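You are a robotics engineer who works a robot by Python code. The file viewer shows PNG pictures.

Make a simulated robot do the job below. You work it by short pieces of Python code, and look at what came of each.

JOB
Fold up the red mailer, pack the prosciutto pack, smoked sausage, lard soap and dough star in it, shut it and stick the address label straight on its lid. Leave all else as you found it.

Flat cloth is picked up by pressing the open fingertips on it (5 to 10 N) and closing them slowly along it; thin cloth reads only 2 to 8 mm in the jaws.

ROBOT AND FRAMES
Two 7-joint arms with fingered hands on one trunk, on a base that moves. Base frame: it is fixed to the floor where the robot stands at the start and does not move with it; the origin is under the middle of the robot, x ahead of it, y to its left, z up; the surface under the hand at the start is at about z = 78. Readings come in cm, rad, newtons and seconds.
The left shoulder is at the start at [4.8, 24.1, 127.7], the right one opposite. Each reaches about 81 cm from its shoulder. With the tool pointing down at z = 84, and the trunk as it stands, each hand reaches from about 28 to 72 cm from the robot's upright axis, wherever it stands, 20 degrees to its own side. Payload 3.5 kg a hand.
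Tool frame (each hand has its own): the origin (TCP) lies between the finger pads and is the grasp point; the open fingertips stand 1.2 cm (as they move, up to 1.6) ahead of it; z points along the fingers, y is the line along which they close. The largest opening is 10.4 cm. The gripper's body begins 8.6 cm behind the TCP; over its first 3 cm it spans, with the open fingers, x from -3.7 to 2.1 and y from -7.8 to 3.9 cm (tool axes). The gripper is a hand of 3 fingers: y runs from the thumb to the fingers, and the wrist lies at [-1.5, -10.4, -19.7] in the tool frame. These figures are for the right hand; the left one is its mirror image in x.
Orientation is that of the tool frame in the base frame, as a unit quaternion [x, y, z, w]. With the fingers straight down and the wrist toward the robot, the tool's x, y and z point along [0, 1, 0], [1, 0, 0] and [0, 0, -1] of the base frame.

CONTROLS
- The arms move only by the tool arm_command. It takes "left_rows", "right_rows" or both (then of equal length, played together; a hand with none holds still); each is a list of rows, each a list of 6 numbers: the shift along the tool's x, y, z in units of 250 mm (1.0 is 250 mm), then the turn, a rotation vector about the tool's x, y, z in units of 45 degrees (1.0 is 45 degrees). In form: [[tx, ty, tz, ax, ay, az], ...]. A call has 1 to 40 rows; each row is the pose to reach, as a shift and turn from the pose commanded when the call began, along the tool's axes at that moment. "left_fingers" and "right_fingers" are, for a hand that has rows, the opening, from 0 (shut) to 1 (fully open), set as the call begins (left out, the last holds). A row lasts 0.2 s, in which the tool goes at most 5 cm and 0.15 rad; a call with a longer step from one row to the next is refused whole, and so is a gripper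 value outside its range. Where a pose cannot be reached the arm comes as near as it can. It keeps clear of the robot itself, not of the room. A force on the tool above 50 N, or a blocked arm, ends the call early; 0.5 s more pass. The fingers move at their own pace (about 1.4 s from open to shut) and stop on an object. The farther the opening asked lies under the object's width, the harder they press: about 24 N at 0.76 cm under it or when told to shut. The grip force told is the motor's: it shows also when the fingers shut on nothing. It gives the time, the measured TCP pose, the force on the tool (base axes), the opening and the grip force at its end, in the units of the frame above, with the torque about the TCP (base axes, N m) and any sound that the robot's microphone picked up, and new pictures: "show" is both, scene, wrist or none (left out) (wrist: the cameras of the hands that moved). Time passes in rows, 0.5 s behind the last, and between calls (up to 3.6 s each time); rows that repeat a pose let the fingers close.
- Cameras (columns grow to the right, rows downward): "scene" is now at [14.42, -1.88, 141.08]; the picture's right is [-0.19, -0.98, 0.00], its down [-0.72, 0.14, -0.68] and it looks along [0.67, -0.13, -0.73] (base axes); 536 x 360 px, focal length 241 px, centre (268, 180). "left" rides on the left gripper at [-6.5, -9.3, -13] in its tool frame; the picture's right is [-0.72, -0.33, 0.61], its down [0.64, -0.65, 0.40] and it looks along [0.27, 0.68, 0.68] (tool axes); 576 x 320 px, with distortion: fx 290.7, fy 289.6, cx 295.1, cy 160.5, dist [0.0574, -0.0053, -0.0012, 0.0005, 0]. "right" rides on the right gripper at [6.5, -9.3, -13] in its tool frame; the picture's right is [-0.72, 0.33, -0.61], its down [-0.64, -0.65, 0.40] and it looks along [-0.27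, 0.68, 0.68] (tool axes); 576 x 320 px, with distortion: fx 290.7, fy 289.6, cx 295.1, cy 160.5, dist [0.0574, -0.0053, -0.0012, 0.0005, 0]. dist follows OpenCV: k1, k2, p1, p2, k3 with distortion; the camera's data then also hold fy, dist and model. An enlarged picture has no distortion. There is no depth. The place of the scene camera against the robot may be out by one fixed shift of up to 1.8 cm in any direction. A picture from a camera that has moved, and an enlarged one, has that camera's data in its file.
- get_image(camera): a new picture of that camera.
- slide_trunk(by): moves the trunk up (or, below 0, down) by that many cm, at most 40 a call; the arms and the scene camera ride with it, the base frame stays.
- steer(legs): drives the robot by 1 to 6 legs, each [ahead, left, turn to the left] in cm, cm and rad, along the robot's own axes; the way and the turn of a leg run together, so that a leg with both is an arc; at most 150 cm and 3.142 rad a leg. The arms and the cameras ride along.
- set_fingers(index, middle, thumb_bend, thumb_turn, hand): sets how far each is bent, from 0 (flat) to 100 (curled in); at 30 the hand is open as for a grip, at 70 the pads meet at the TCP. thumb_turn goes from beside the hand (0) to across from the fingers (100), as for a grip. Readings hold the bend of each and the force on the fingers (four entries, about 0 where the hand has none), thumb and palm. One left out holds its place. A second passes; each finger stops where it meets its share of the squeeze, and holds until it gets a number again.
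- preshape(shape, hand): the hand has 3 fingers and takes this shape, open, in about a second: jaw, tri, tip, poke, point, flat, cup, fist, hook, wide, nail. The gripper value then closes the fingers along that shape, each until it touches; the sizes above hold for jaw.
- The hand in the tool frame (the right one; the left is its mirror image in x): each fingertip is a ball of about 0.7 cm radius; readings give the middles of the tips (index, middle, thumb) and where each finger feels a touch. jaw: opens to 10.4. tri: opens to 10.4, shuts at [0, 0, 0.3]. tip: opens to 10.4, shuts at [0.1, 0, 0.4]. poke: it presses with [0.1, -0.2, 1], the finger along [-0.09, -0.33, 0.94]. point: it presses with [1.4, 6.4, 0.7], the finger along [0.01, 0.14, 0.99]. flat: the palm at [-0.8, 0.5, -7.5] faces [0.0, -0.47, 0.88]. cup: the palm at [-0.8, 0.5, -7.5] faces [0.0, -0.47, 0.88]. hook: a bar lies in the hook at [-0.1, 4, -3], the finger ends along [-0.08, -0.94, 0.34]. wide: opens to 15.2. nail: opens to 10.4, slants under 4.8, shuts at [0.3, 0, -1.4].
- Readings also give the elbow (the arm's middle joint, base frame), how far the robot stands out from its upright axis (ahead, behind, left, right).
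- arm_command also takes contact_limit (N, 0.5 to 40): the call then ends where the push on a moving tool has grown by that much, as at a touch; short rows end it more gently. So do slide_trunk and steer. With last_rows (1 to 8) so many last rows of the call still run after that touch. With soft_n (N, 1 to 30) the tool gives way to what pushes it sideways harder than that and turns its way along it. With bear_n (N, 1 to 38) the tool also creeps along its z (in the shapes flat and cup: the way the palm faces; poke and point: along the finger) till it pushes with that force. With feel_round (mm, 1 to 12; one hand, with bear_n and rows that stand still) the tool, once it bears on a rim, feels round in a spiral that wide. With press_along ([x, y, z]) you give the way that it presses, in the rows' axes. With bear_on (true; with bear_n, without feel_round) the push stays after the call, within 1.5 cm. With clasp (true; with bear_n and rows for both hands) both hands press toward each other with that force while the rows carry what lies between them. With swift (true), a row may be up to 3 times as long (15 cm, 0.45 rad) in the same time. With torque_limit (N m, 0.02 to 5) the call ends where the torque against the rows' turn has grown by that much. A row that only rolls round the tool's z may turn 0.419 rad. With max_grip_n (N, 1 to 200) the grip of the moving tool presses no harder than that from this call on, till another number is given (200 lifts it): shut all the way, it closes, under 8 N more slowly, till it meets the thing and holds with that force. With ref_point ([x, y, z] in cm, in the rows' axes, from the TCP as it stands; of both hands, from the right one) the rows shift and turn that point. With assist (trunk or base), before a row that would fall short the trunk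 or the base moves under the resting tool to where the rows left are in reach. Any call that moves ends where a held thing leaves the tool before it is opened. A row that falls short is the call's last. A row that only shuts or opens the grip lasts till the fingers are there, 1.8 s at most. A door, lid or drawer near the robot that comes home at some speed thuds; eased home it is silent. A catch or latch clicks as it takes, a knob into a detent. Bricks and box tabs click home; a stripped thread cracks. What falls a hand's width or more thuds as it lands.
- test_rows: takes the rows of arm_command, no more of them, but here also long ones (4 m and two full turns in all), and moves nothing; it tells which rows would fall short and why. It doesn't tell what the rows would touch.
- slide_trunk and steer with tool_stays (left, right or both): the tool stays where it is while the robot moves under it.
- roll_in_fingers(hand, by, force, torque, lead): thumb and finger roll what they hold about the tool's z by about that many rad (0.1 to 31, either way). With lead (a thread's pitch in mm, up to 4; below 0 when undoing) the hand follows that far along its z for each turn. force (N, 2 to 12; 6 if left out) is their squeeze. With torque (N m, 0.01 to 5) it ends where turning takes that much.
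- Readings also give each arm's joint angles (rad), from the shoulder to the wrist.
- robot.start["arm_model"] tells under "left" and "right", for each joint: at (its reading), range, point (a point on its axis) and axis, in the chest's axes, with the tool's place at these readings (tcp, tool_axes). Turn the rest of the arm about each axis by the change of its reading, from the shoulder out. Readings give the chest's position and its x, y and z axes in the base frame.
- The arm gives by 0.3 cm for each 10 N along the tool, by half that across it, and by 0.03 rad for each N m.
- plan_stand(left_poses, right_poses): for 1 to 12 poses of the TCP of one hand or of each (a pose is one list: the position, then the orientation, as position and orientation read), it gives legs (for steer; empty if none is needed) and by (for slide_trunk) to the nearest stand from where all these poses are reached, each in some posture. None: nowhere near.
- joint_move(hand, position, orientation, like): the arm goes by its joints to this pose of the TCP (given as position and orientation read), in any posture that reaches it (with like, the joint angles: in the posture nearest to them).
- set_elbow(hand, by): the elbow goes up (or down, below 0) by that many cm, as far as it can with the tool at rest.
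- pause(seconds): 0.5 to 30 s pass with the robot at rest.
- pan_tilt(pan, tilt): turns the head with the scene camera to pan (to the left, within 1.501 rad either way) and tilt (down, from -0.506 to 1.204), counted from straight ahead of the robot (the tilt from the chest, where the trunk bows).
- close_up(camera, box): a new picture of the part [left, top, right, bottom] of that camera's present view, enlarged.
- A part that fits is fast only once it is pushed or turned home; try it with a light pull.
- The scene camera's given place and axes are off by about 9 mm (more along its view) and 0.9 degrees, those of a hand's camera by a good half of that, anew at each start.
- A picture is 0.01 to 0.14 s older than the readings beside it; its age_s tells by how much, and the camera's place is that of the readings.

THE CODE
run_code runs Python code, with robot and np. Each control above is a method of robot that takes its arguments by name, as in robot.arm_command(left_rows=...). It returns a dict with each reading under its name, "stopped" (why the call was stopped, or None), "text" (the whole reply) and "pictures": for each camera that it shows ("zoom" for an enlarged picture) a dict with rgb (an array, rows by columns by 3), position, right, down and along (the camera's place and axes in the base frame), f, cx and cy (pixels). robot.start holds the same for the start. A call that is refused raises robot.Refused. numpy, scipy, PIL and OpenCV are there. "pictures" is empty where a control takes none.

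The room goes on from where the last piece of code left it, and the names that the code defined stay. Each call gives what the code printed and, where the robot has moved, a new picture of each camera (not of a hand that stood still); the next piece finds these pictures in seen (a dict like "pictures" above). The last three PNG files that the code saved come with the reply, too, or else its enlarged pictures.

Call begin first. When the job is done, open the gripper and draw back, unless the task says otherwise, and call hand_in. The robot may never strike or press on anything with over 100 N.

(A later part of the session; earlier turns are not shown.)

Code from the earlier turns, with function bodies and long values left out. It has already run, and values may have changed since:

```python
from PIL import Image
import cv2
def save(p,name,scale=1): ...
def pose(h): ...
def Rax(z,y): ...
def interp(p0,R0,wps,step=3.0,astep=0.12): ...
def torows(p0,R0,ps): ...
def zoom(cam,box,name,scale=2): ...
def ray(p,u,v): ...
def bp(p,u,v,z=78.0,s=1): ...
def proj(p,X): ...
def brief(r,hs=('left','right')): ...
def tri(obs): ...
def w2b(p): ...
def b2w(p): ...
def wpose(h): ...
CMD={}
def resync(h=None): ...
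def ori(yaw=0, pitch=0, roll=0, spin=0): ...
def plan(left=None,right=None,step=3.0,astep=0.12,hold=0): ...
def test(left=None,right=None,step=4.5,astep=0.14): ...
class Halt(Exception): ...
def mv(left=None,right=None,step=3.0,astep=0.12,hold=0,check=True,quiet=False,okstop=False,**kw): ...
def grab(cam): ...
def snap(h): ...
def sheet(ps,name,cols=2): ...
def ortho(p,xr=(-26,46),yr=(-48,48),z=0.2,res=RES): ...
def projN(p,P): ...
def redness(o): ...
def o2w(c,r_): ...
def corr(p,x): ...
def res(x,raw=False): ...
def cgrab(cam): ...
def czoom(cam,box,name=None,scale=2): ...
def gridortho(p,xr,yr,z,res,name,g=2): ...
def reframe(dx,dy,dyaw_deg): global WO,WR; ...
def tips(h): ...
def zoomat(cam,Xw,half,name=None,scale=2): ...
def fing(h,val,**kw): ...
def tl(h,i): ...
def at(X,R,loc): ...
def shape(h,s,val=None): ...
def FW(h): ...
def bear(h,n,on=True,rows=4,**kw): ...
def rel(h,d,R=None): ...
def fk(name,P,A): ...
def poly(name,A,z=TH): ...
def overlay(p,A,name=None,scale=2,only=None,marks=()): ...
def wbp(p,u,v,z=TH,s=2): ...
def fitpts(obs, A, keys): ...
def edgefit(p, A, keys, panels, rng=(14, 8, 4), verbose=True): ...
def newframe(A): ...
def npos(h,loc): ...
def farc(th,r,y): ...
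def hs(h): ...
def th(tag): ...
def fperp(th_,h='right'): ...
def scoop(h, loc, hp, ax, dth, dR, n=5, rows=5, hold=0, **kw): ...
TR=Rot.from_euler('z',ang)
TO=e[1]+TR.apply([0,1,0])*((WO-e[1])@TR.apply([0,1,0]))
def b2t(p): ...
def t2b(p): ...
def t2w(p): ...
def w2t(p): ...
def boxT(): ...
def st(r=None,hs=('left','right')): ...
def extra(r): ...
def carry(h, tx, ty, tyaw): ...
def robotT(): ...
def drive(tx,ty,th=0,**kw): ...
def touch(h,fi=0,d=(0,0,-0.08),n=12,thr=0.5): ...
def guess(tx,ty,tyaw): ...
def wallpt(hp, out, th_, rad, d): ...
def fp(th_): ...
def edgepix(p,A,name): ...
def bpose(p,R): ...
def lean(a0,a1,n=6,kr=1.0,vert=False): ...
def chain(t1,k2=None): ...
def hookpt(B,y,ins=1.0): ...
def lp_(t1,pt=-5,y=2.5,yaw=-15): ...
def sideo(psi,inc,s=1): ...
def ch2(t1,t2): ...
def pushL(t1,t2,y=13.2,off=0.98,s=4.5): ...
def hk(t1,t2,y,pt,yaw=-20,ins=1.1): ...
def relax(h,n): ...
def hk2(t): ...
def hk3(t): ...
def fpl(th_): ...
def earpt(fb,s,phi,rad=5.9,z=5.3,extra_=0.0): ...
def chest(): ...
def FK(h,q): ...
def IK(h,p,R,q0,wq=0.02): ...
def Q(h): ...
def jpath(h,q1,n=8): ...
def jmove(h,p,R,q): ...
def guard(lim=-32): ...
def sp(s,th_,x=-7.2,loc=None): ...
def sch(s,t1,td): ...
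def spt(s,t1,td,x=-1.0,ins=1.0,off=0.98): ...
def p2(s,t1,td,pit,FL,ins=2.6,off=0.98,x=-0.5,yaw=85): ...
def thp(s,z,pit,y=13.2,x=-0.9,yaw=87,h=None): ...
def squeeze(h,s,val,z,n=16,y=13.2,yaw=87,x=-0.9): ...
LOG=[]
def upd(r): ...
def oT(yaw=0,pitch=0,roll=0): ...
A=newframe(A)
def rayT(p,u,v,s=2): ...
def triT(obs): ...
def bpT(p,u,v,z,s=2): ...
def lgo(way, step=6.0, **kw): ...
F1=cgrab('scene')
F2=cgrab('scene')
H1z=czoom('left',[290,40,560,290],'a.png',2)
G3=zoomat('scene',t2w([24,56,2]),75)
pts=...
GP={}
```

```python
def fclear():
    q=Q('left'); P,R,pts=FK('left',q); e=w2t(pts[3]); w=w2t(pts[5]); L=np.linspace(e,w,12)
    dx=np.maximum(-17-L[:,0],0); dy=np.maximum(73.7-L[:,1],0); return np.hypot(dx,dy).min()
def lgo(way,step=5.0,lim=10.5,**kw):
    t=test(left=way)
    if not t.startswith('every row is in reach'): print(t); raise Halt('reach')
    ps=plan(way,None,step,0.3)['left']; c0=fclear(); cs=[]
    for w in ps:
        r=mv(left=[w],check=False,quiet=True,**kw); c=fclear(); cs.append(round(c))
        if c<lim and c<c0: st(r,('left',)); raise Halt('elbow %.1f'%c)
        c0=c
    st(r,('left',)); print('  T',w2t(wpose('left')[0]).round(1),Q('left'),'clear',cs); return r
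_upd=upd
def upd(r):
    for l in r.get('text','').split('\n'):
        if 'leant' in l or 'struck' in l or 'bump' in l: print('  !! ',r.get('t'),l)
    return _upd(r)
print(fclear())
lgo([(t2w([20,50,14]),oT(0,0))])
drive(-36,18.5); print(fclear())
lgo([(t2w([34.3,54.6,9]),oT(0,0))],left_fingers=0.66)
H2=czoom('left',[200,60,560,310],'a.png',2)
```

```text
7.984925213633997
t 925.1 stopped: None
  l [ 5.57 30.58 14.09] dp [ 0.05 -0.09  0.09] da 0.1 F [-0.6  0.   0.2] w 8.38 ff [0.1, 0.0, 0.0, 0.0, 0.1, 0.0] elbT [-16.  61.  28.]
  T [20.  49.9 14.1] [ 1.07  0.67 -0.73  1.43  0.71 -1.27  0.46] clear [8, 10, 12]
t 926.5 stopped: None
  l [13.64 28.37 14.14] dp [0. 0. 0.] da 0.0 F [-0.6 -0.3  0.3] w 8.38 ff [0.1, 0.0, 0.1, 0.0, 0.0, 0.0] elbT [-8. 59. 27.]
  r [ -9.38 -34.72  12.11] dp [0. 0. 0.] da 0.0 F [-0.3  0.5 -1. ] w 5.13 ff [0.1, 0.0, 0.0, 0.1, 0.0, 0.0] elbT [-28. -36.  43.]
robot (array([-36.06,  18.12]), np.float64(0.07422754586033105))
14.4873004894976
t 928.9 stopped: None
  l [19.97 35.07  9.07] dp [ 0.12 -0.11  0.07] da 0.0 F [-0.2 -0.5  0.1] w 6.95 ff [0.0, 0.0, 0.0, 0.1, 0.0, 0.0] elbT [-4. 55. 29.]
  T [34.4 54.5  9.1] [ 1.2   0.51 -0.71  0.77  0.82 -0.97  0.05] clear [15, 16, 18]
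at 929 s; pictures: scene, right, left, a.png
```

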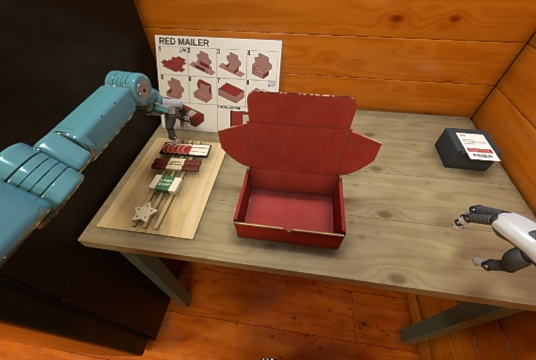

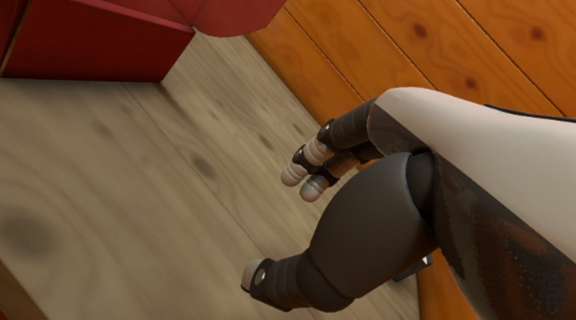

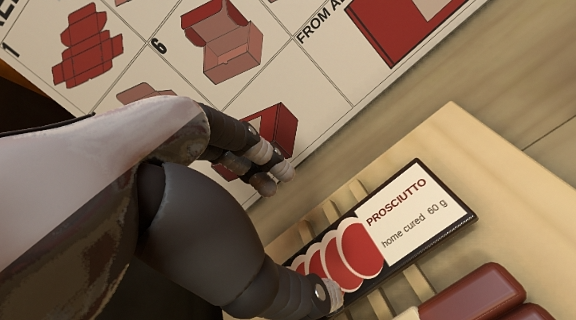

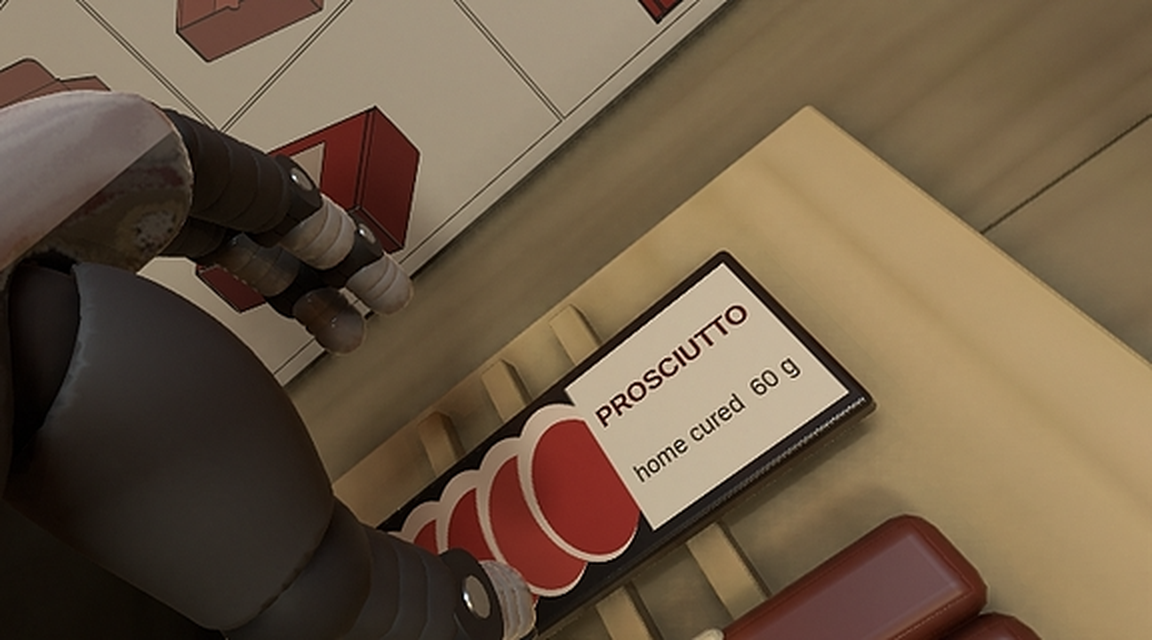

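```python
pts={'prBR':(773,77,724,249),'prFR':(820,137,871,398),'rail3':(678,118,572,303),'rail2':(627,150,503,358),'trBR':(859,7,809,104),'labBR':(772,84,724,264),'labFR':(808,135,848,393),'labFL':(686,209,654,530),'labBL':(657,153,565,388),'saBR':(818,186,912,515)}
for k,(a,b,c,d) in pts.items():
    X,e=triT([(H1z,a,b),(H2,c,d)]); print(k,X.round(2),round(e,2))
def orthoT(p,xr,yr,z,res=0.025,g=1,name=None,marks=()):
    xs=np.arange(xr[1],xr[0],-res); ys=np.arange(yr[1],yr[0],-res); X,Y=np.meshgrid(xs,ys,indexing='ij')
    P=TO+TR.apply(np.c_[X.ravel(),Y.ravel(),np.full(X.size,z)]); uv=projN(p,P)[0].reshape(*X.shape,2)-0.5
    o=cv2.remap(np.asarray(p['rgb']).astype(np.uint8),uv[...,0].astype(np.float32),uv[...,1].astype(np.float32),cv2.INTER_CUBIC)
    for x in range(int(np.ceil(xr[0])),int(xr[1])+1):
        r_=int(round((xr[1]-x)/res))
        if x%2==0: cv2.putText(o,str(x),(2,r_+4),0,0.45,(255,255,0),1)
        for y in range(int(np.ceil(yr[0])),int(yr[1])+1):
            if x%g==0 and y%g==0: cv2.circle(o,(int(round((yr[1]-y)/res)),r_),1,(0,255,255),-1)
    for y in range(int(np.ceil(yr[0])),int(yr[1])+1):
        if y%2==0: cv2.putText(o,str(y),(int(round((yr[1]-y)/res))-8,12),0,0.45,(255,255,0),1)
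    for m in marks: cv2.circle(o,(int(round((yr[1]-m[1])/res)),int(round((xr[1]-m[0])/res))),int(0.7/res),(255,255,0),1)
    if name: Image.fromarray(o).save(name)
    return o
print(t2b([1,2,3]),TO+TR.apply([1,2,3]))
o=orthoT(H1z,(14,42),(43,67),2.3,0.03,name='a.png')
```

```text
prBR [37.5  46.76  2.14] 0.03
prFR [31.76 46.63  2.58] 0.05
rail3 [39.81 51.44  1.39] 0.03
rail2 [39.77 54.49  1.45] 0.02
trBR [40.75 41.88  0.45] 0.02
labBR [37.13 47.    2.1 ] 0.07
labFR [32.09 46.95  2.72] 0.03
labFL [31.97 52.7   2.66] 0.06
labBL [36.85 52.89  2.46] 0.01
saBR [29.34 47.68  2.55] 0.04
[ 45.33 -23.6   81.  ] [ 45.33 -23.6   81.  ]
at 929 s; pictures: a.png
```

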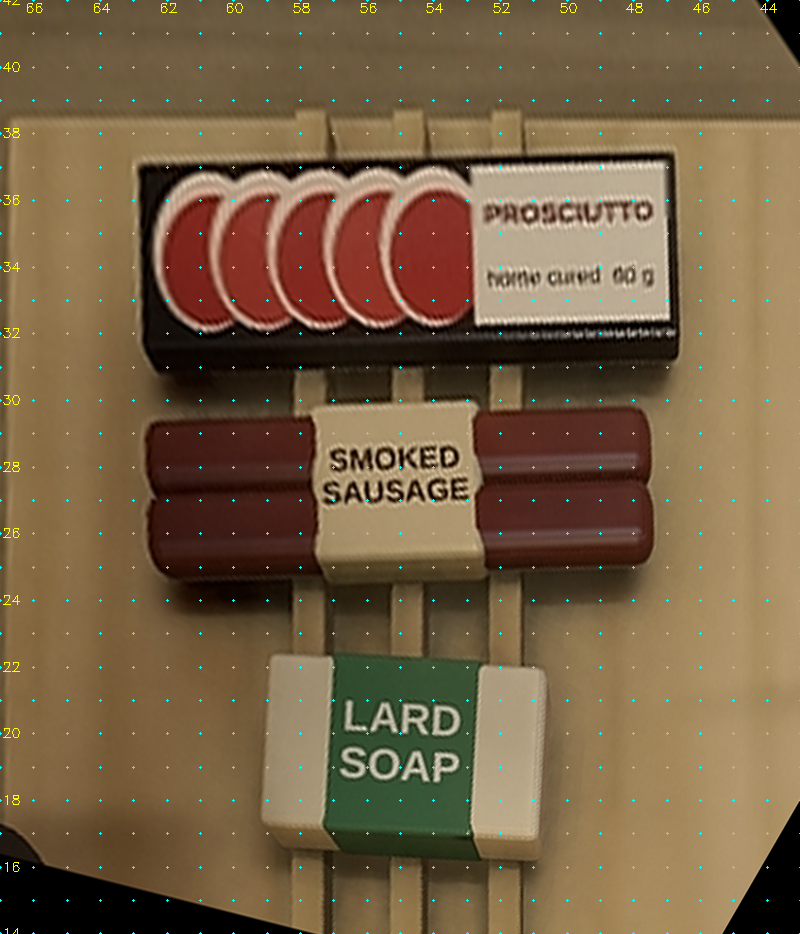

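```python
r=mv(left=[(t2w([34.45,54.7,4.6]),oT(0.5,0))],left_fingers=0.6,hold=3,quiet=True,max_grip_n=14); print(w2t(tips('left')).round(2))
r=mv(left=[(t2w([34.45,54.7,3.0]),None)],step=0.5,quiet=True); print(r['left_finger forces'])
r=touch('left',d=(0,0,-0.1),n=8,thr=0.5); print(w2t(tips('left')).round(2),w2t(wpose('left')[0]).round(2))
p=czoom('left',[200,100,480,320],'a.png',2)
```

```text
[[38.27 54.11  4.15]
 [38.32 55.81  4.09]
 [30.66 54.57  4.15]]
[0.0, 0.0, 0.0, 0.0, 0.2, 0.0]
left touch after 2 [23.7  34.71  2.47] [1.4, 0.4, 0.1, 0.0, 0.1, 0.0] [[-0.34, 4.06, 1.09], [0.66, 3.74, 1.21], None] [-0.56  3.7   0.37]
[[38.15 54.16  2.47]
 [38.2  55.86  2.4 ]
 [30.54 54.62  2.48]] [34.44 54.68  2.84]
at 932 s; pictures: scene, left, a.png
```

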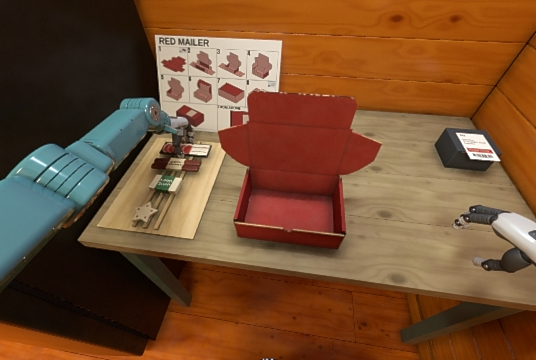

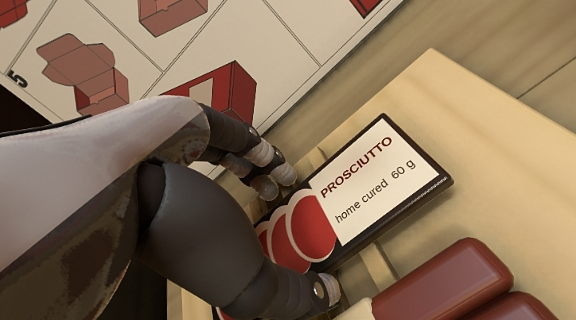

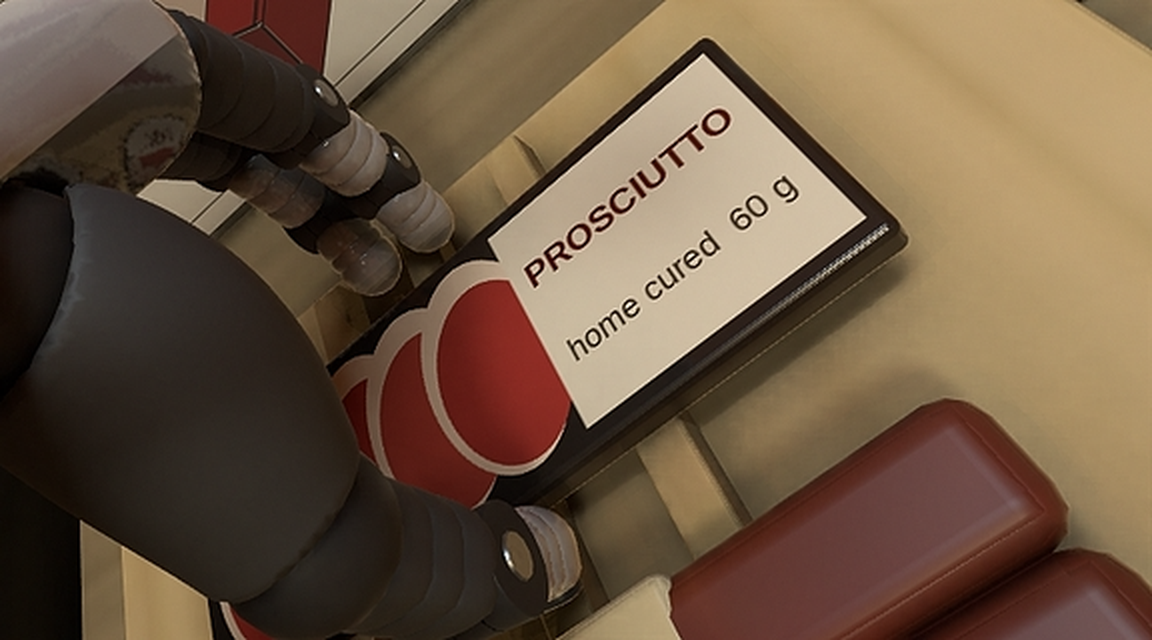

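```python
r=mv(left=[(None,None)],hold=8,check=False,left_fingers=0.35,max_grip_n=8); print(r['left_touch'],w2t(tips('left')).round(2))
r=mv(left=[rel('left',(0,0,3))],step=0.6,hold=2,check=False); print(r['left_touch'])
p=czoom('left',[200,100,480,320],'a.png',2)
```

```text
t 934.8 stopped: None
  l [19.97 35.25  2.87] dp [-0.03 -0.02  0.07] da 0.1 F [ 0.6 -0.   3. ] w 5.12 ff [5.1, 2.9, 0.1, 0.0, 10.8, 0.0] elbT [-2. 52. 29.]
[[-0.67, 2.71, 0.38], [1.08, 2.67, 0.41], [-0.13, -3.12, 0.53]] [[37.62 54.09  2.5 ]
 [37.66 55.77  2.47]
 [31.04 54.68  2.54]]
t 936.3 stopped: None
  l [20.21 35.19  5.88] dp [ 0.21 -0.08  0.08] da 0.1 F [-0.2  0.1  0.6] w 5.09 ff [4.3, 3.2, 0.0, 0.1, 7.4, 0.0] elbT [-4. 54. 29.]
[[-0.65, 2.85, 0.38], [1.07, 2.66, 0.42], [0.03, -2.76, 0.29]]
at 936 s; pictures: scene, left, a.png
```

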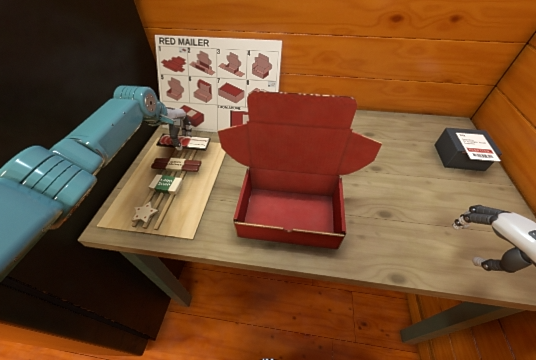

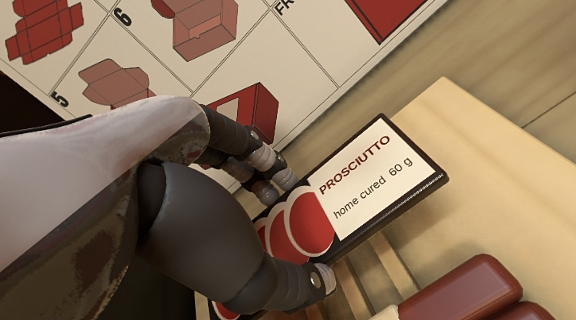

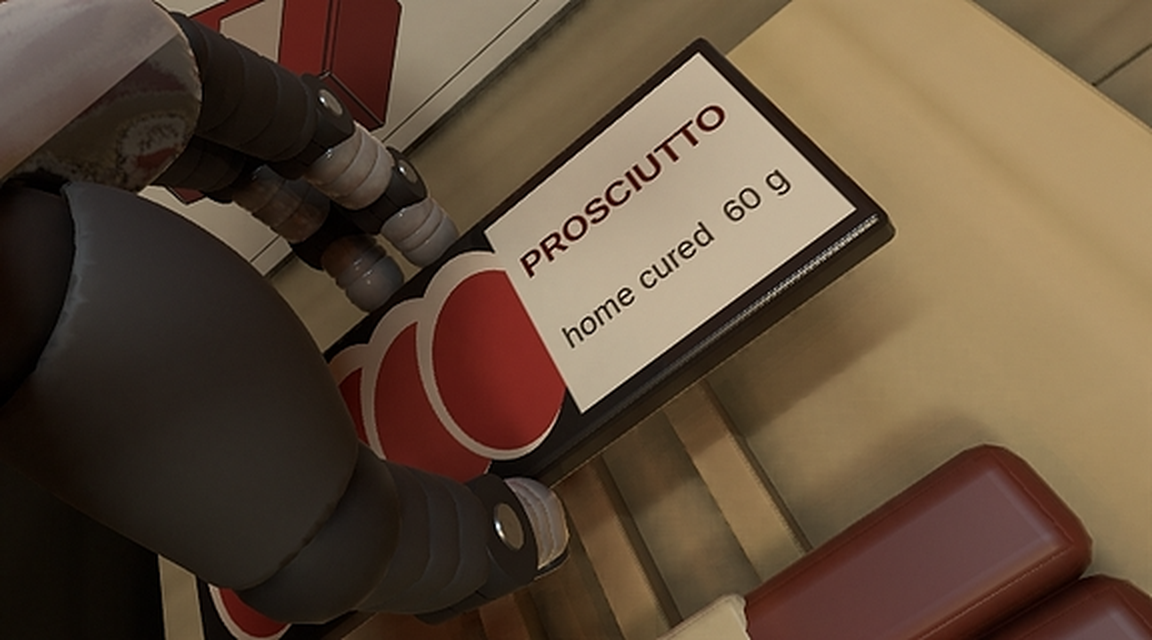

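```python
lgo([(t2w([34.4,54.6,13.5]),oT(0.5,0))])
drive(-51,18.5); print(fclear())
lgo([(t2w([14,48,13.5]),oT(0,0)),(t2w([13.5,34,13.5]),oT(0,0))],step=4)
drive(-46,18.5); print(fclear(),w2t(wpose('left')[0]).round(1))
```

```text
t 938.1 stopped: None
  l [20.09 35.15 13.47] dp [ 0.14 -0.02 -0.03] da 0.2 F [-0.8 -0.   0. ] w 5.08 ff [4.6, 2.9, 0.0, 0.0, 7.5, 0.0] elbT [-4. 56. 31.]
  T [34.5 54.6 13.5] [ 1.24  0.54 -0.68  0.86  0.79 -1.09  0.1 ] clear [18, 18]
t 939.8 stopped: None
  l [ 5.09 35.62 13.54] dp [0. 0. 0.] da 0.0 F [-0.9 -0.3 -0.3] w 5.06 ff [5.0, 2.8, 0.1, 0.0, 7.7, 0.0] elbT [-19.  56.  30.]
  r [-24.14 -34.15  12.14] dp [0. 0. 0.] da 0.0 F [ 0.  -2.1 -0.3] w 5.13 ff [0.0, 0.1, 0.1, 0.0, 0.1, 0.1] elbT [-43. -36.  43.]
robot (array([-50.97,  18.43]), np.float64(0.1315233253734134))
17.391545856224788
t 946.5 stopped: None
  l [-0.94 14.64 13.42] dp [ 0.15 -0.07 -0.08] da 0.2 F [ 0.3 -0.5 -1. ] w 5.1 ff [4.5, 3.4, 0.0, 0.1, 7.9, 0.1] elbT [-19.  51.  26.]
  T [13.6 33.9 13.4] [ 1.1   0.36 -0.82  1.4   0.48 -1.39  0.68] clear [17, 16, 16, 17, 19, 21, 23]
t 949.8 stopped: None
  l [ 3.72 15.19 13.46] dp [0. 0. 0.] da 0.0 F [ 0.5  0.1 -0.7] w 5.09 ff [4.6, 2.9, 0.0, 0.0, 7.5, 0.1] elbT [-14.  52.  26.]
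  r [-19.48 -33.7   12.18] dp [0. 0. 0.] da 0.0 F [0.3 1.4 0. ] w 5.13 ff [0.0, 0.0, 0.1, 0.1, 0.1, 0.1] elbT [-39. -35.  43.]
robot (array([-45.89,  18.85]), np.float64(0.1315233253734134))
22.016595193533284 [18.3 34.5 13.5]
at 950 s; pictures: scene, right, left
```

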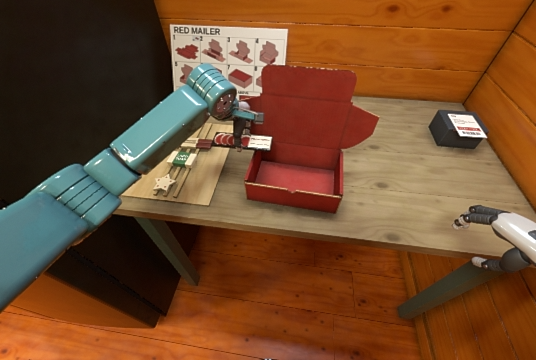

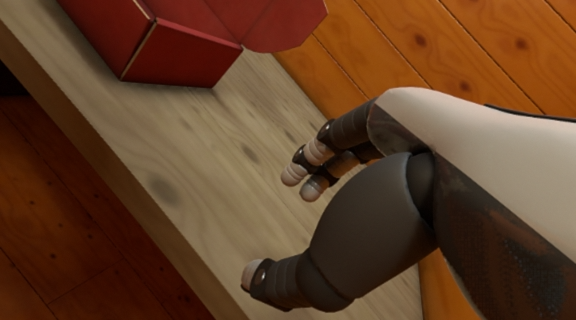

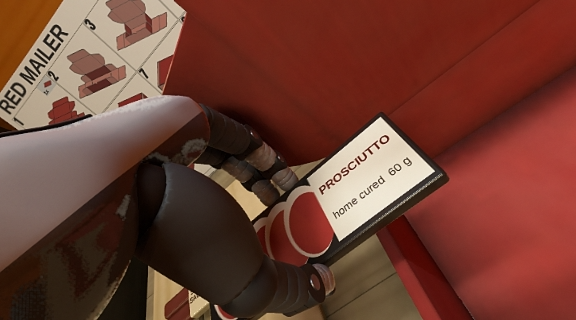

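```python
lgo([((-0.5,15,13.5),ori(0,0)),((-0.5,0,13.5),ori(0,0))],step=4)
p=cgrab('scene'); B=edgefit(p,A,['pose','lid'],['front','sideR','dustR','tuck'],rng=(6,4,3)); overlay(p,B,'a.png',2)
overlay(cgrab('left'),B,'b.png',2)
```

```text
t 954.6 stopped: None
  l [-0.63 -0.26 13.5 ] dp [-0.13 -0.26  0.  ] da 0.2 F [ 0.5  0.7 -2.2] w 5.07 ff [4.2, 3.2, 0.0, 0.0, 7.6, 0.0] elbT [-13.  42.  26.]
  T [14.1 19.  13.5] [ 1.13  0.04 -0.95  1.35  0.3  -1.53  0.91] clear [21, 20, 23, 26, 29, 32]
{'pose': [0.77, 0.11, -3.31], 'lid': 3.65} n 163 med 0.09
at 955 s; pictures: scene, left, a.png, b.png
```

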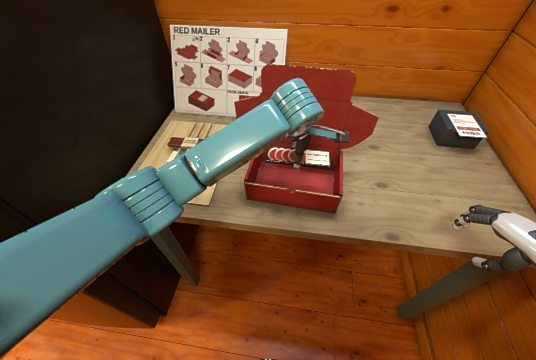

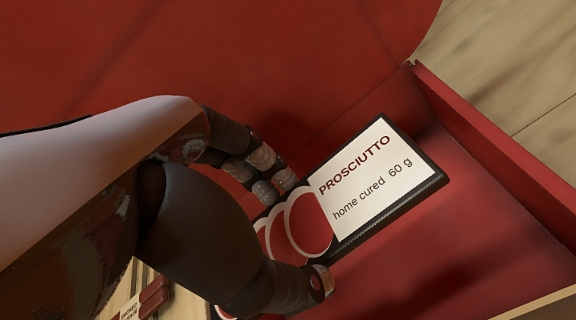

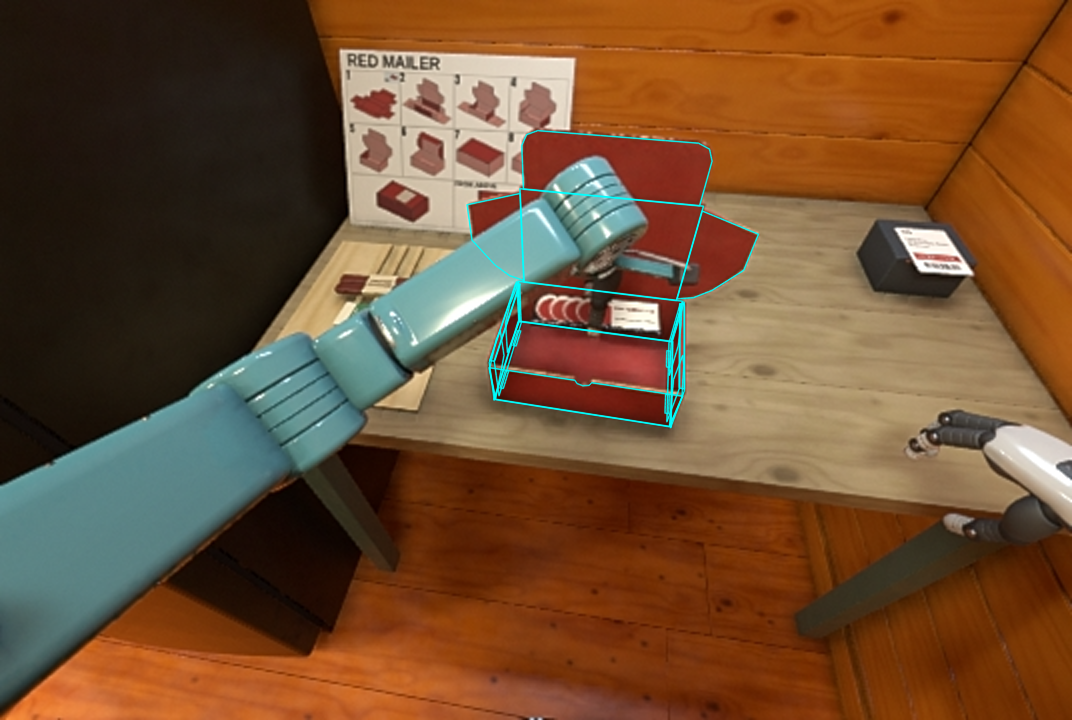

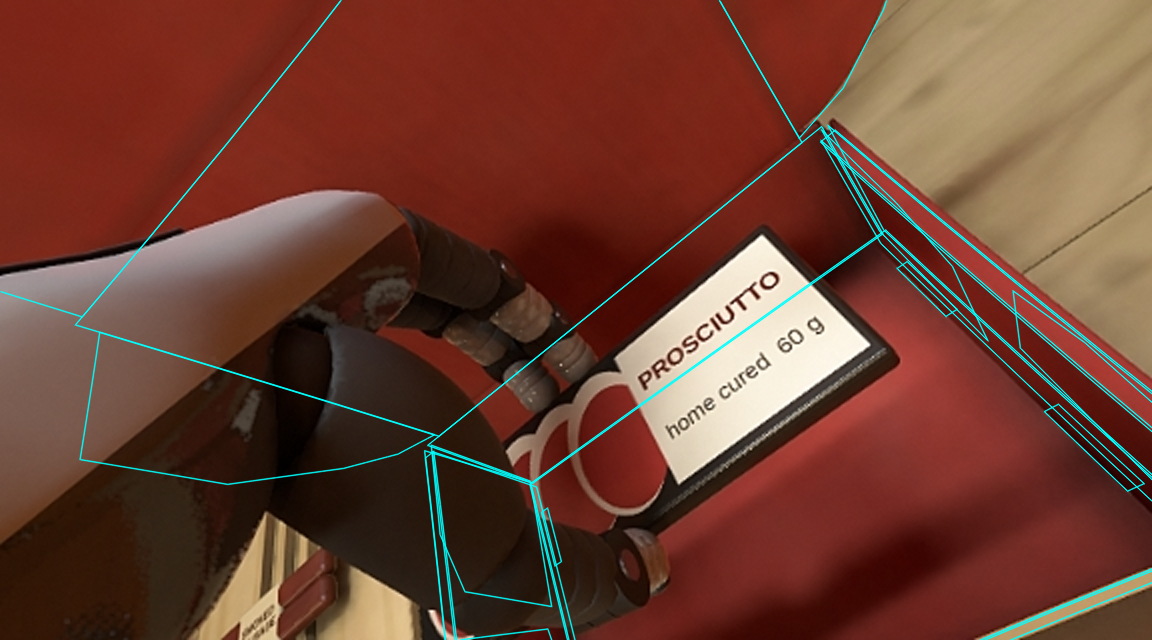

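```python
A=newframe(B); resync()
def setdown(h,z0,zmin,thr=1.5):
    mv(**{h:[((CMD[h][0][0],CMD[h][0][1],z0),None)]},step=1.5,hold=2,quiet=True)
    f0=upd(robot.pause(seconds=0.5)); f0=FW(h)[2]
    while CMD[h][0][2]>zmin:
        r=mv(**{h:[rel(h,(0,0,-0.12))]},check=False,quiet=True,hold=1)
        if FW(h)[2]-f0>thr: break
    print('set down at',wpose(h)[0].round(2),'dF',round(FW(h)[2]-f0,1),r[h+'_finger forces'])
mv(left=[((1.0,0.2,11),ori(0,0))],quiet=True)
setdown('left',1.9,1.0)
r=mv(left=[rel('left',(0,0,0.1))],hold=4,check=False,left_fingers=0.6,max_grip_n=14,quiet=True); print(r['left_finger forces'],r['left_width'])
lgo([((0.8,0.2,6),None),((-0.8,0.2,13.5),None)],step=4)
p=zoomat('scene',(0,0,3),70); save(p,'a.png',2)
```

```text
set down at [1.12 0.33 1.48] dF 5.6 [7.0, 2.9, 0.0, 0.1, 10.4, 0.0]
[2.0, 0.4, 0.0, 0.0, 4.1, 0.1] 5.42
t 966.5 stopped: None
  l [-0.84  0.38 13.36] dp [-0.04  0.18 -0.14] da 0.4 F [-0.8  0.  -1.3] w 6.22 ff [0.0, 0.1, 0.0, 0.0, 0.1, 0.0] elbT [-13.  42.  25.]
  T [14.6 19.8 13.4] [ 1.11  0.06 -0.92  1.36  0.32 -1.49  0.83] clear [33, 32, 32, 31]
at 966 s; pictures: scene, left, a.png
```

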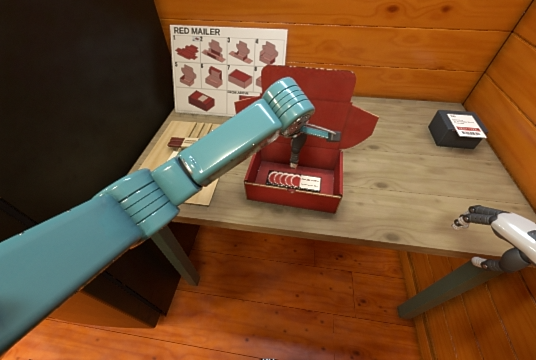

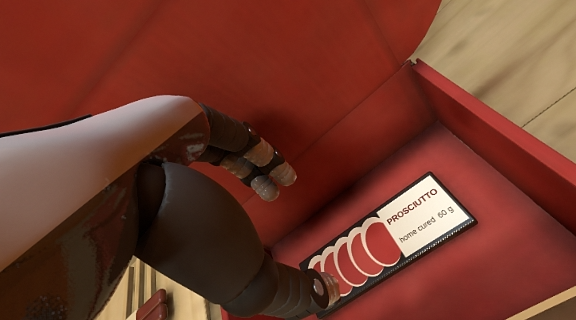

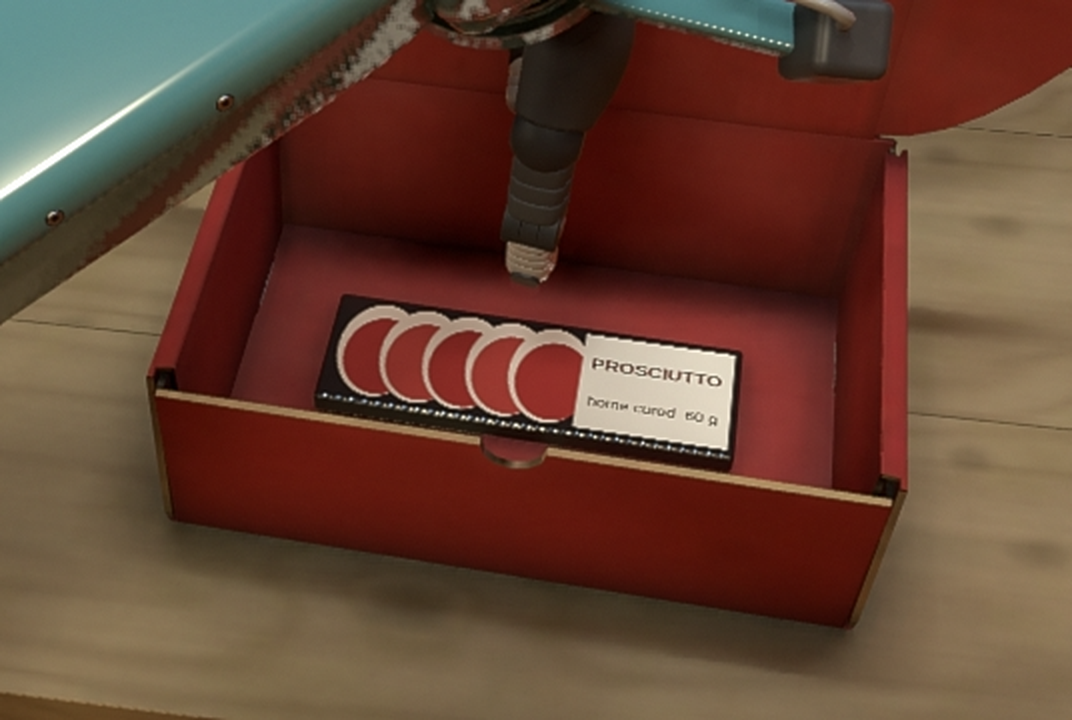

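```python
lgo([((-1.2,14,13.5),ori(0,0)),(t2w([14,48,13.5]),oT(0,0)),(t2w([20,55,12]),oT(0,0))],step=6)
drive(-39,18.5); print(fclear())
lgo([(t2w([26.0,55.5,10]),oT(1.5,0))],left_fingers=0.58)
H3=cgrab('left'); o=orthoT(H3,(18,36),(44,66),3.0,0.03,name='a.png')
```

```text
t 973.4 stopped: None
  l [ 2.88 35.78 11.92] dp [ 0.15 -0.   -0.08] da 0.5 F [-0.3  0.3 -0.8] w 6.24 ff [0.0, 0.0, 0.0, 0.1, 0.0, 0.1] elbT [-18.  60.  27.]
  T [20.2 55.  11.9] [ 1.05  0.64 -0.59  1.17  0.76 -1.16  0.2 ] clear [28, 24, 21, 18, 15, 13, 13, 14]
t 974.7 stopped: None
  l [ 9.85 35.91 11.9 ] dp [0. 0. 0.] da 0.0 F [ 0.4  0.5 -0.5] w 6.24 ff [0.0, 0.1, 0.1, 0.0, 0.0, 0.1] elbT [-11.  60.  27.]
  r [-11.39 -35.    12.1 ] dp [0. 0. 0.] da 0.0 F [ 0.3 -0.4 -0.9] w 5.13 ff [0.0, 0.0, 0.0, 0.1, 0.1, 0.0] elbT [-32. -36.  42.]
robot (array([-39.  ,  18.22]), np.float64(-0.04036401316583211))
14.221235542752247
t 976.1 stopped: None
  l [ 8.33 36.44  9.89] dp [-0.37 -0.14 -0.11] da 0.3 F [-0.7  0.4  0. ] w 6.07 ff [0.0, 0.0, 0.0, 0.0, 0.1, 0.1] elbT [-12.  60.  26.]
  T [25.6 55.4  9.9] [ 0.98  0.67 -0.59  1.23  0.73 -1.13  0.25] clear [14]
at 976 s; pictures: scene, right, left, a.png
```

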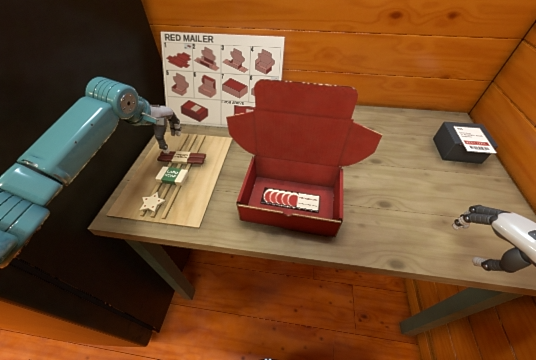

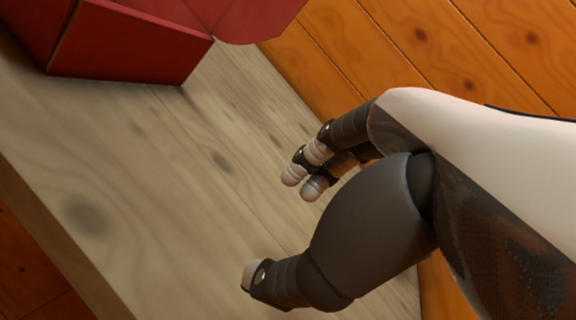

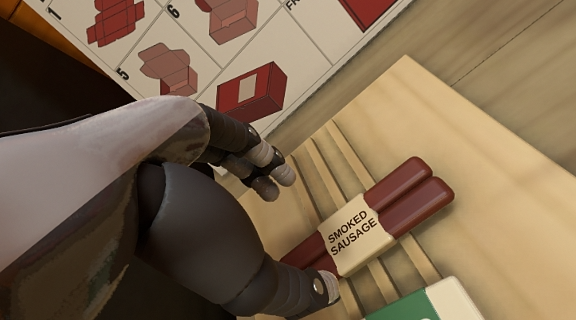

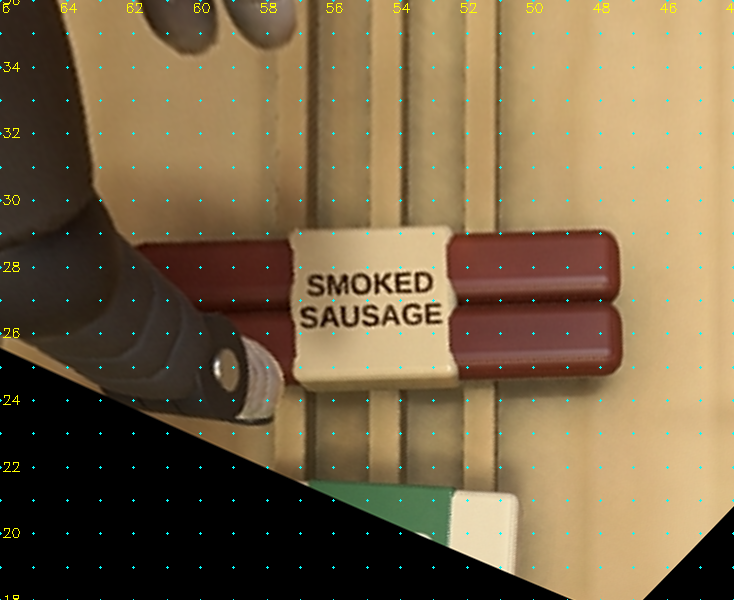

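```python
r=mv(left=[(t2w([27.05,54.7,6]),oT(1.5,0)),(t2w([27.05,54.7,3.3]),None)],left_fingers=0.56,step=1.0,hold=2,quiet=True); print(r['left_finger forces'])
r=touch('left',d=(0,0,-0.1),n=7,thr=0.5)
r=mv(left=[rel('left',(0,0,0.15))],hold=9,check=False,left_fingers=0.25,max_grip_n=8); print(r['left_touch'],w2t(tips('left')).round(2))
r=mv(left=[rel('left',(0,0,3))],step=0.6,hold=2,check=False); print(r['left_touch'])
p=czoom('left',[200,100,480,320],'a.png',2)
```

```text
[0.1, 0.0, 0.0, 0.0, 0.0, 0.0]
left touch after 5 [13.26 35.47  2.57] [0.1, 1.3, 0.1, 0.1, 0.1, 0.0] [None, [0.66, 3.45, 1.17], None] [-0.65  3.61  0.39]
t 982.6 stopped: None
  l [ 9.63 35.94  3.  ] dp [-0.15  0.1   0.05] da 0.3 F [0.8 0.8 0.4] w 3.7 ff [4.5, 3.2, 0.0, 0.1, 7.8, 0.1] elbT [-11.  57.  24.]
[[-0.56, 1.98, 0.43], [1.08, 2.03, 0.38], [-0.04, -2.28, 0.34]] [[29.37 54.29  2.6 ]
 [29.51 55.98  2.53]
 [24.03 54.72  2.66]]
t 984.1 stopped: None
  l [ 9.55 35.81  5.97] dp [-0.24 -0.03  0.02] da 0.3 F [-0.   0.9 -0.6] w 3.7 ff [4.7, 3.2, 0.0, 0.0, 7.8, 0.1] elbT [-12.  58.  25.]
[[-0.6, 2.03, 0.39], [1.15, 2.04, 0.42], [-0.03, -2.3, 0.3]]
at 984 s; pictures: scene, left, a.png
```

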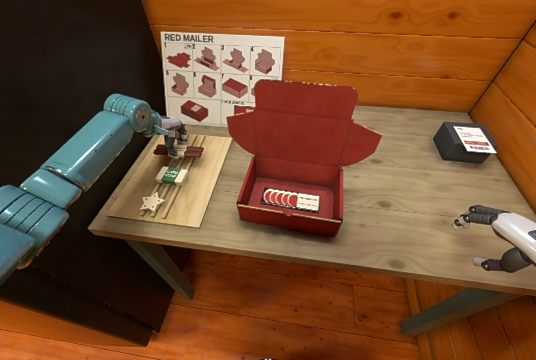

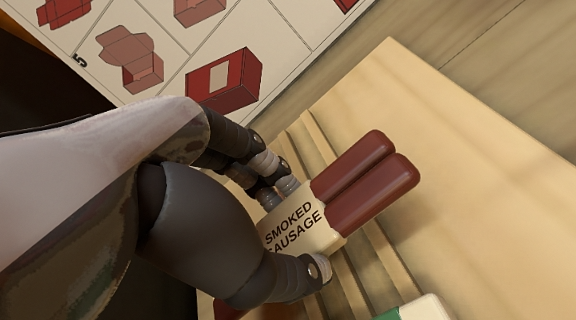

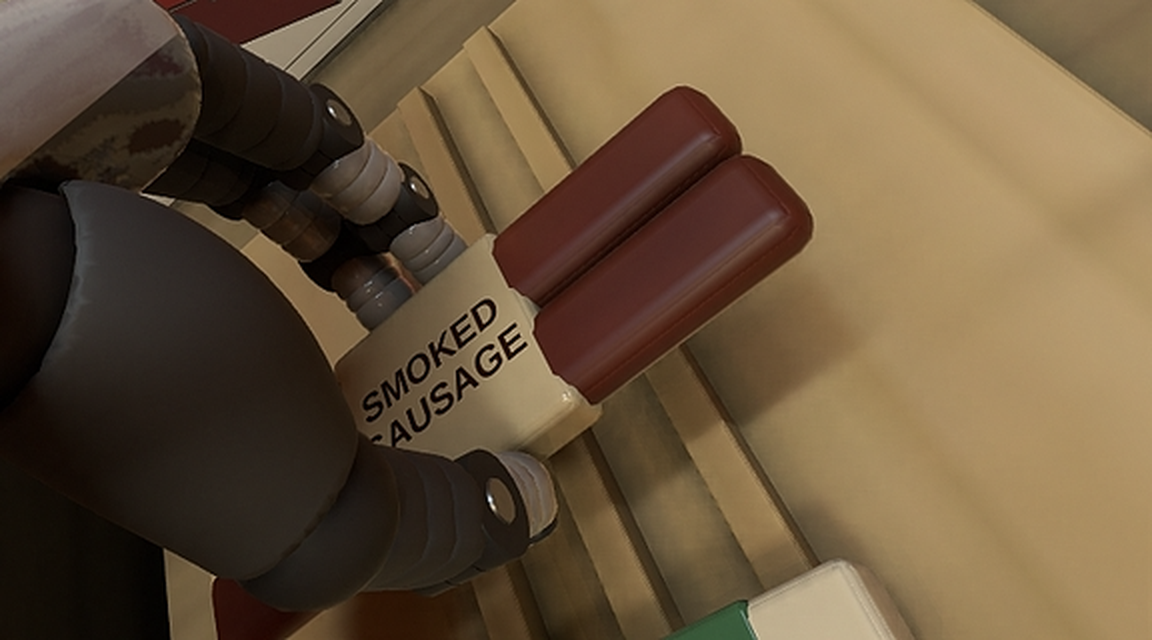

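```python
lgo([(t2w([26.8,54.7,13.5]),oT(1.5,0))])
drive(-47,18.5); print(fclear())
lgo([(t2w([14,47,13.5]),oT(0,0)),((-1,14,13.5),ori(0,0)),((0,0.3,13.5),ori(0,0))],step=4)
mv(left=[((1.2,0.3,11),ori(0,0))],quiet=True)
setdown('left',3.0,2.0)
r=mv(left=[rel('left',(0,0,0.1))],hold=7,check=False,left_fingers=0.52,max_grip_n=14,quiet=True); print(r['left_finger forces'],r['left_width'])
lgo([((1.0,0.3,6),None),((-0.8,0.3,12),None)],step=4)
p=zoomat('scene',(0,0,3),70); save(p,'a.png',2)
```

```text
t 985.9 stopped: None
  l [ 9.5  35.81 13.53] dp [-0.03 -0.02  0.03] da 0.3 F [-0.2  0.8 -0.9] w 3.7 ff [4.6, 3.2, 0.0, 0.1, 7.8, 0.0] elbT [-11.  60.  27.]
  T [26.8 54.7 13.5] [ 1.05  0.65 -0.57  1.23  0.72 -1.22  0.24] clear [15, 14]
t 987.4 stopped: None
  l [ 1.36 35.73 13.49] dp [0. 0. 0.] da 0.0 F [ 0.7 -0.  -1.3] w 3.7 ff [4.6, 3.2, 0.0, 0.0, 7.7, 0.0] elbT [-19.  60.  27.]
  r [-19.34 -35.31  12.2 ] dp [0. 0. 0.] da 0.0 F [-0.   0.1 -0.3] w 5.13 ff [0.0, 0.1, 0.0, 0.0, 0.1, 0.0] elbT [-40. -35.  43.]
robot (array([-47.29,  18.9 ]), np.float64(-0.04036401316583211))
13.981884127509117
t 996.9 stopped: None
  l [-0.05  0.2  13.55] dp [-0.05 -0.1   0.05] da 0.1 F [-0.1 -0.5 -1.3] w 3.88 ff [4.7, 3.1, 0.0, 0.0, 7.7, 0.1] elbT [-14.  41.  26.]
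  T [15.4 19.6 13.5] [ 1.14  0.01 -0.87  1.24  0.29 -1.45  0.77] clear [14, 14, 15, 16, 18, 20, 22, 25, 27, 30, 33]
set down at [1.17 0.15 2.36] dF 3.5 [4.9, 3.0, 0.0, 0.0, 7.8, 0.0]
  **  1006.3 heard: click, click
[0.0, 0.0, 0.0, 0.0, 0.0, 0.1] 5.37
t 1009.1 stopped: None
  l [-0.76  0.18 12.1 ] dp [ 0.04 -0.12  0.1 ] da 0.1 F [-0.2  0.2  0.1] w 5.37 ff [0.1, 0.0, 0.0, 0.0, 0.0, 0.0] elbT [-14.  42.  26.]
  T [14.7 19.6 12.1] [ 1.14  0.05 -0.96  1.27  0.34 -1.42  0.84] clear [33, 32, 32]
at 1009 s; pictures: scene, right, left, a.png
```

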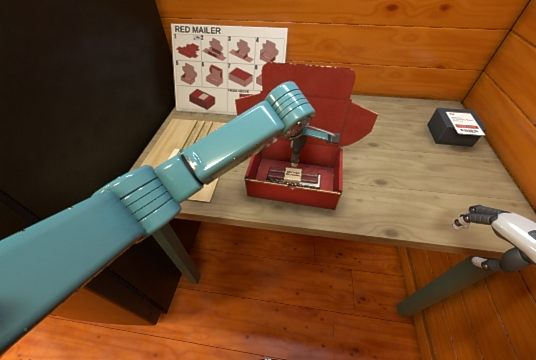

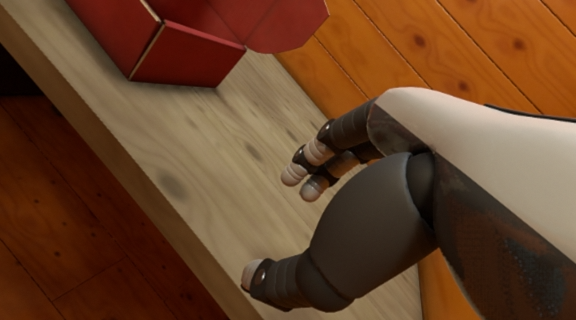

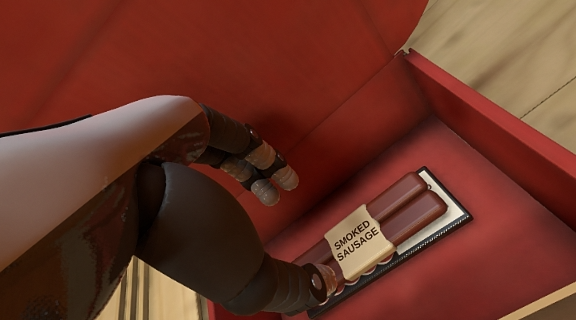

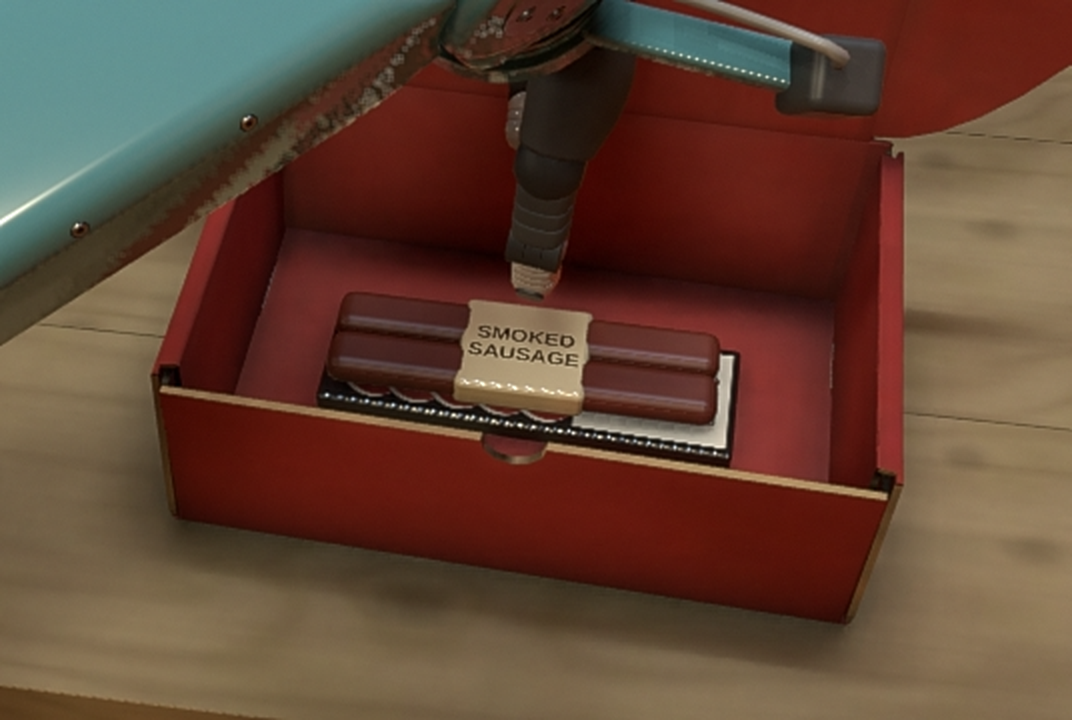

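```python
for t in LOG[-8:]:
    if 'heard' in t: print(t)
print([ (t.split('\n')[0],[l for l in t.split('\n') if 'heard' in l]) for t in LOG if 'heard' in t])
p1=zoomat('scene',(0,11.3,3),36); p2_=zoomat('scene',(0,-11.3,3),36); p3=zoomat('left',(3,-11.3,1),80); sheet([p1,p2_,p3],'a.png',2)
```

```text
t: 1006.3
left_position: [63.72, -8.96, 80.44]
left_orientation: [0.781, 0.625, 0.0, 0.001]
left_force: [0.1, 0.7, -0.7]
left_mean force: [-0.02, -0.06, -0.12]
left_wrist_torque: [0.01, 0.04, -0.03]
left_width: 5.37
left_gripper_force: 0.1
left_shape: jaw
left_bend: [49.0, 49.0, 50.0, 100.0]
left_finger forces: [0.0, 0.0, 0.0, 0.0, 0.0, 0.1]
left_fingertips: [[-0.6, 3.47, 0.42], [1.07, 3.39, 0.33], [-0.03, -3.43, 0.21]]
left_joint angles: [1.072, -0.031, -0.998, 0.927, 0.267, -1.098, 0.827]
left_elbow: [35.76, 16.2, 102.35]
right_position: [35.84, -38.98, 90.18]
right_orientation: [0.634, 0.755, 0.131, 0.11]
right_force: [0.0, 0.4, -0.9]
right_mean force: [0.1, 0.09, -0.08]
right_wrist_torque: [-0.02, -0.02, -0.02]
right_width: 5.13
right_gripper_force: 0.1
right_shape: jaw
right_bend: [50.0, 50.0, 52.0, 100.0]
right_finger forces: [0.0, 0.0, 0.1, 0.1, 0.0, 0.0]
right_fingertips: [[0.61, 3.28, 0.38], [-1.09, 3.34, 0.45], [0.04, -3.43, 0.33]]
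right_joint angles: [0.581, 1.696, -1.087, 2.3, -0.159, -0.335, 1.571]
right_elbow: [-1.07, -53.52, 120.69]
left joints allow a turn about the tool's z of: [0.873, -0.524]
trunk travel left (down, up): [-28.5, 46.9]
robot x, y, heading: [0.59, 1.3, -0.172]
stands out: [70.7, 24.0, 30.3, 60.9]
chest position: [5.56, 0.32, 119.19]
chest axes: [[0.9756, -0.1698, -0.1393], [0.1714, 0.9852, 0.0], [0.1373, -0.0239, 0.9902]]
head pan, tilt: [0.15, 0.85]
heard: click, click
stops so far: 1
[('t: 1006.3', ['heard: click, click'])]
at 1009 s; pictures: a.png
```

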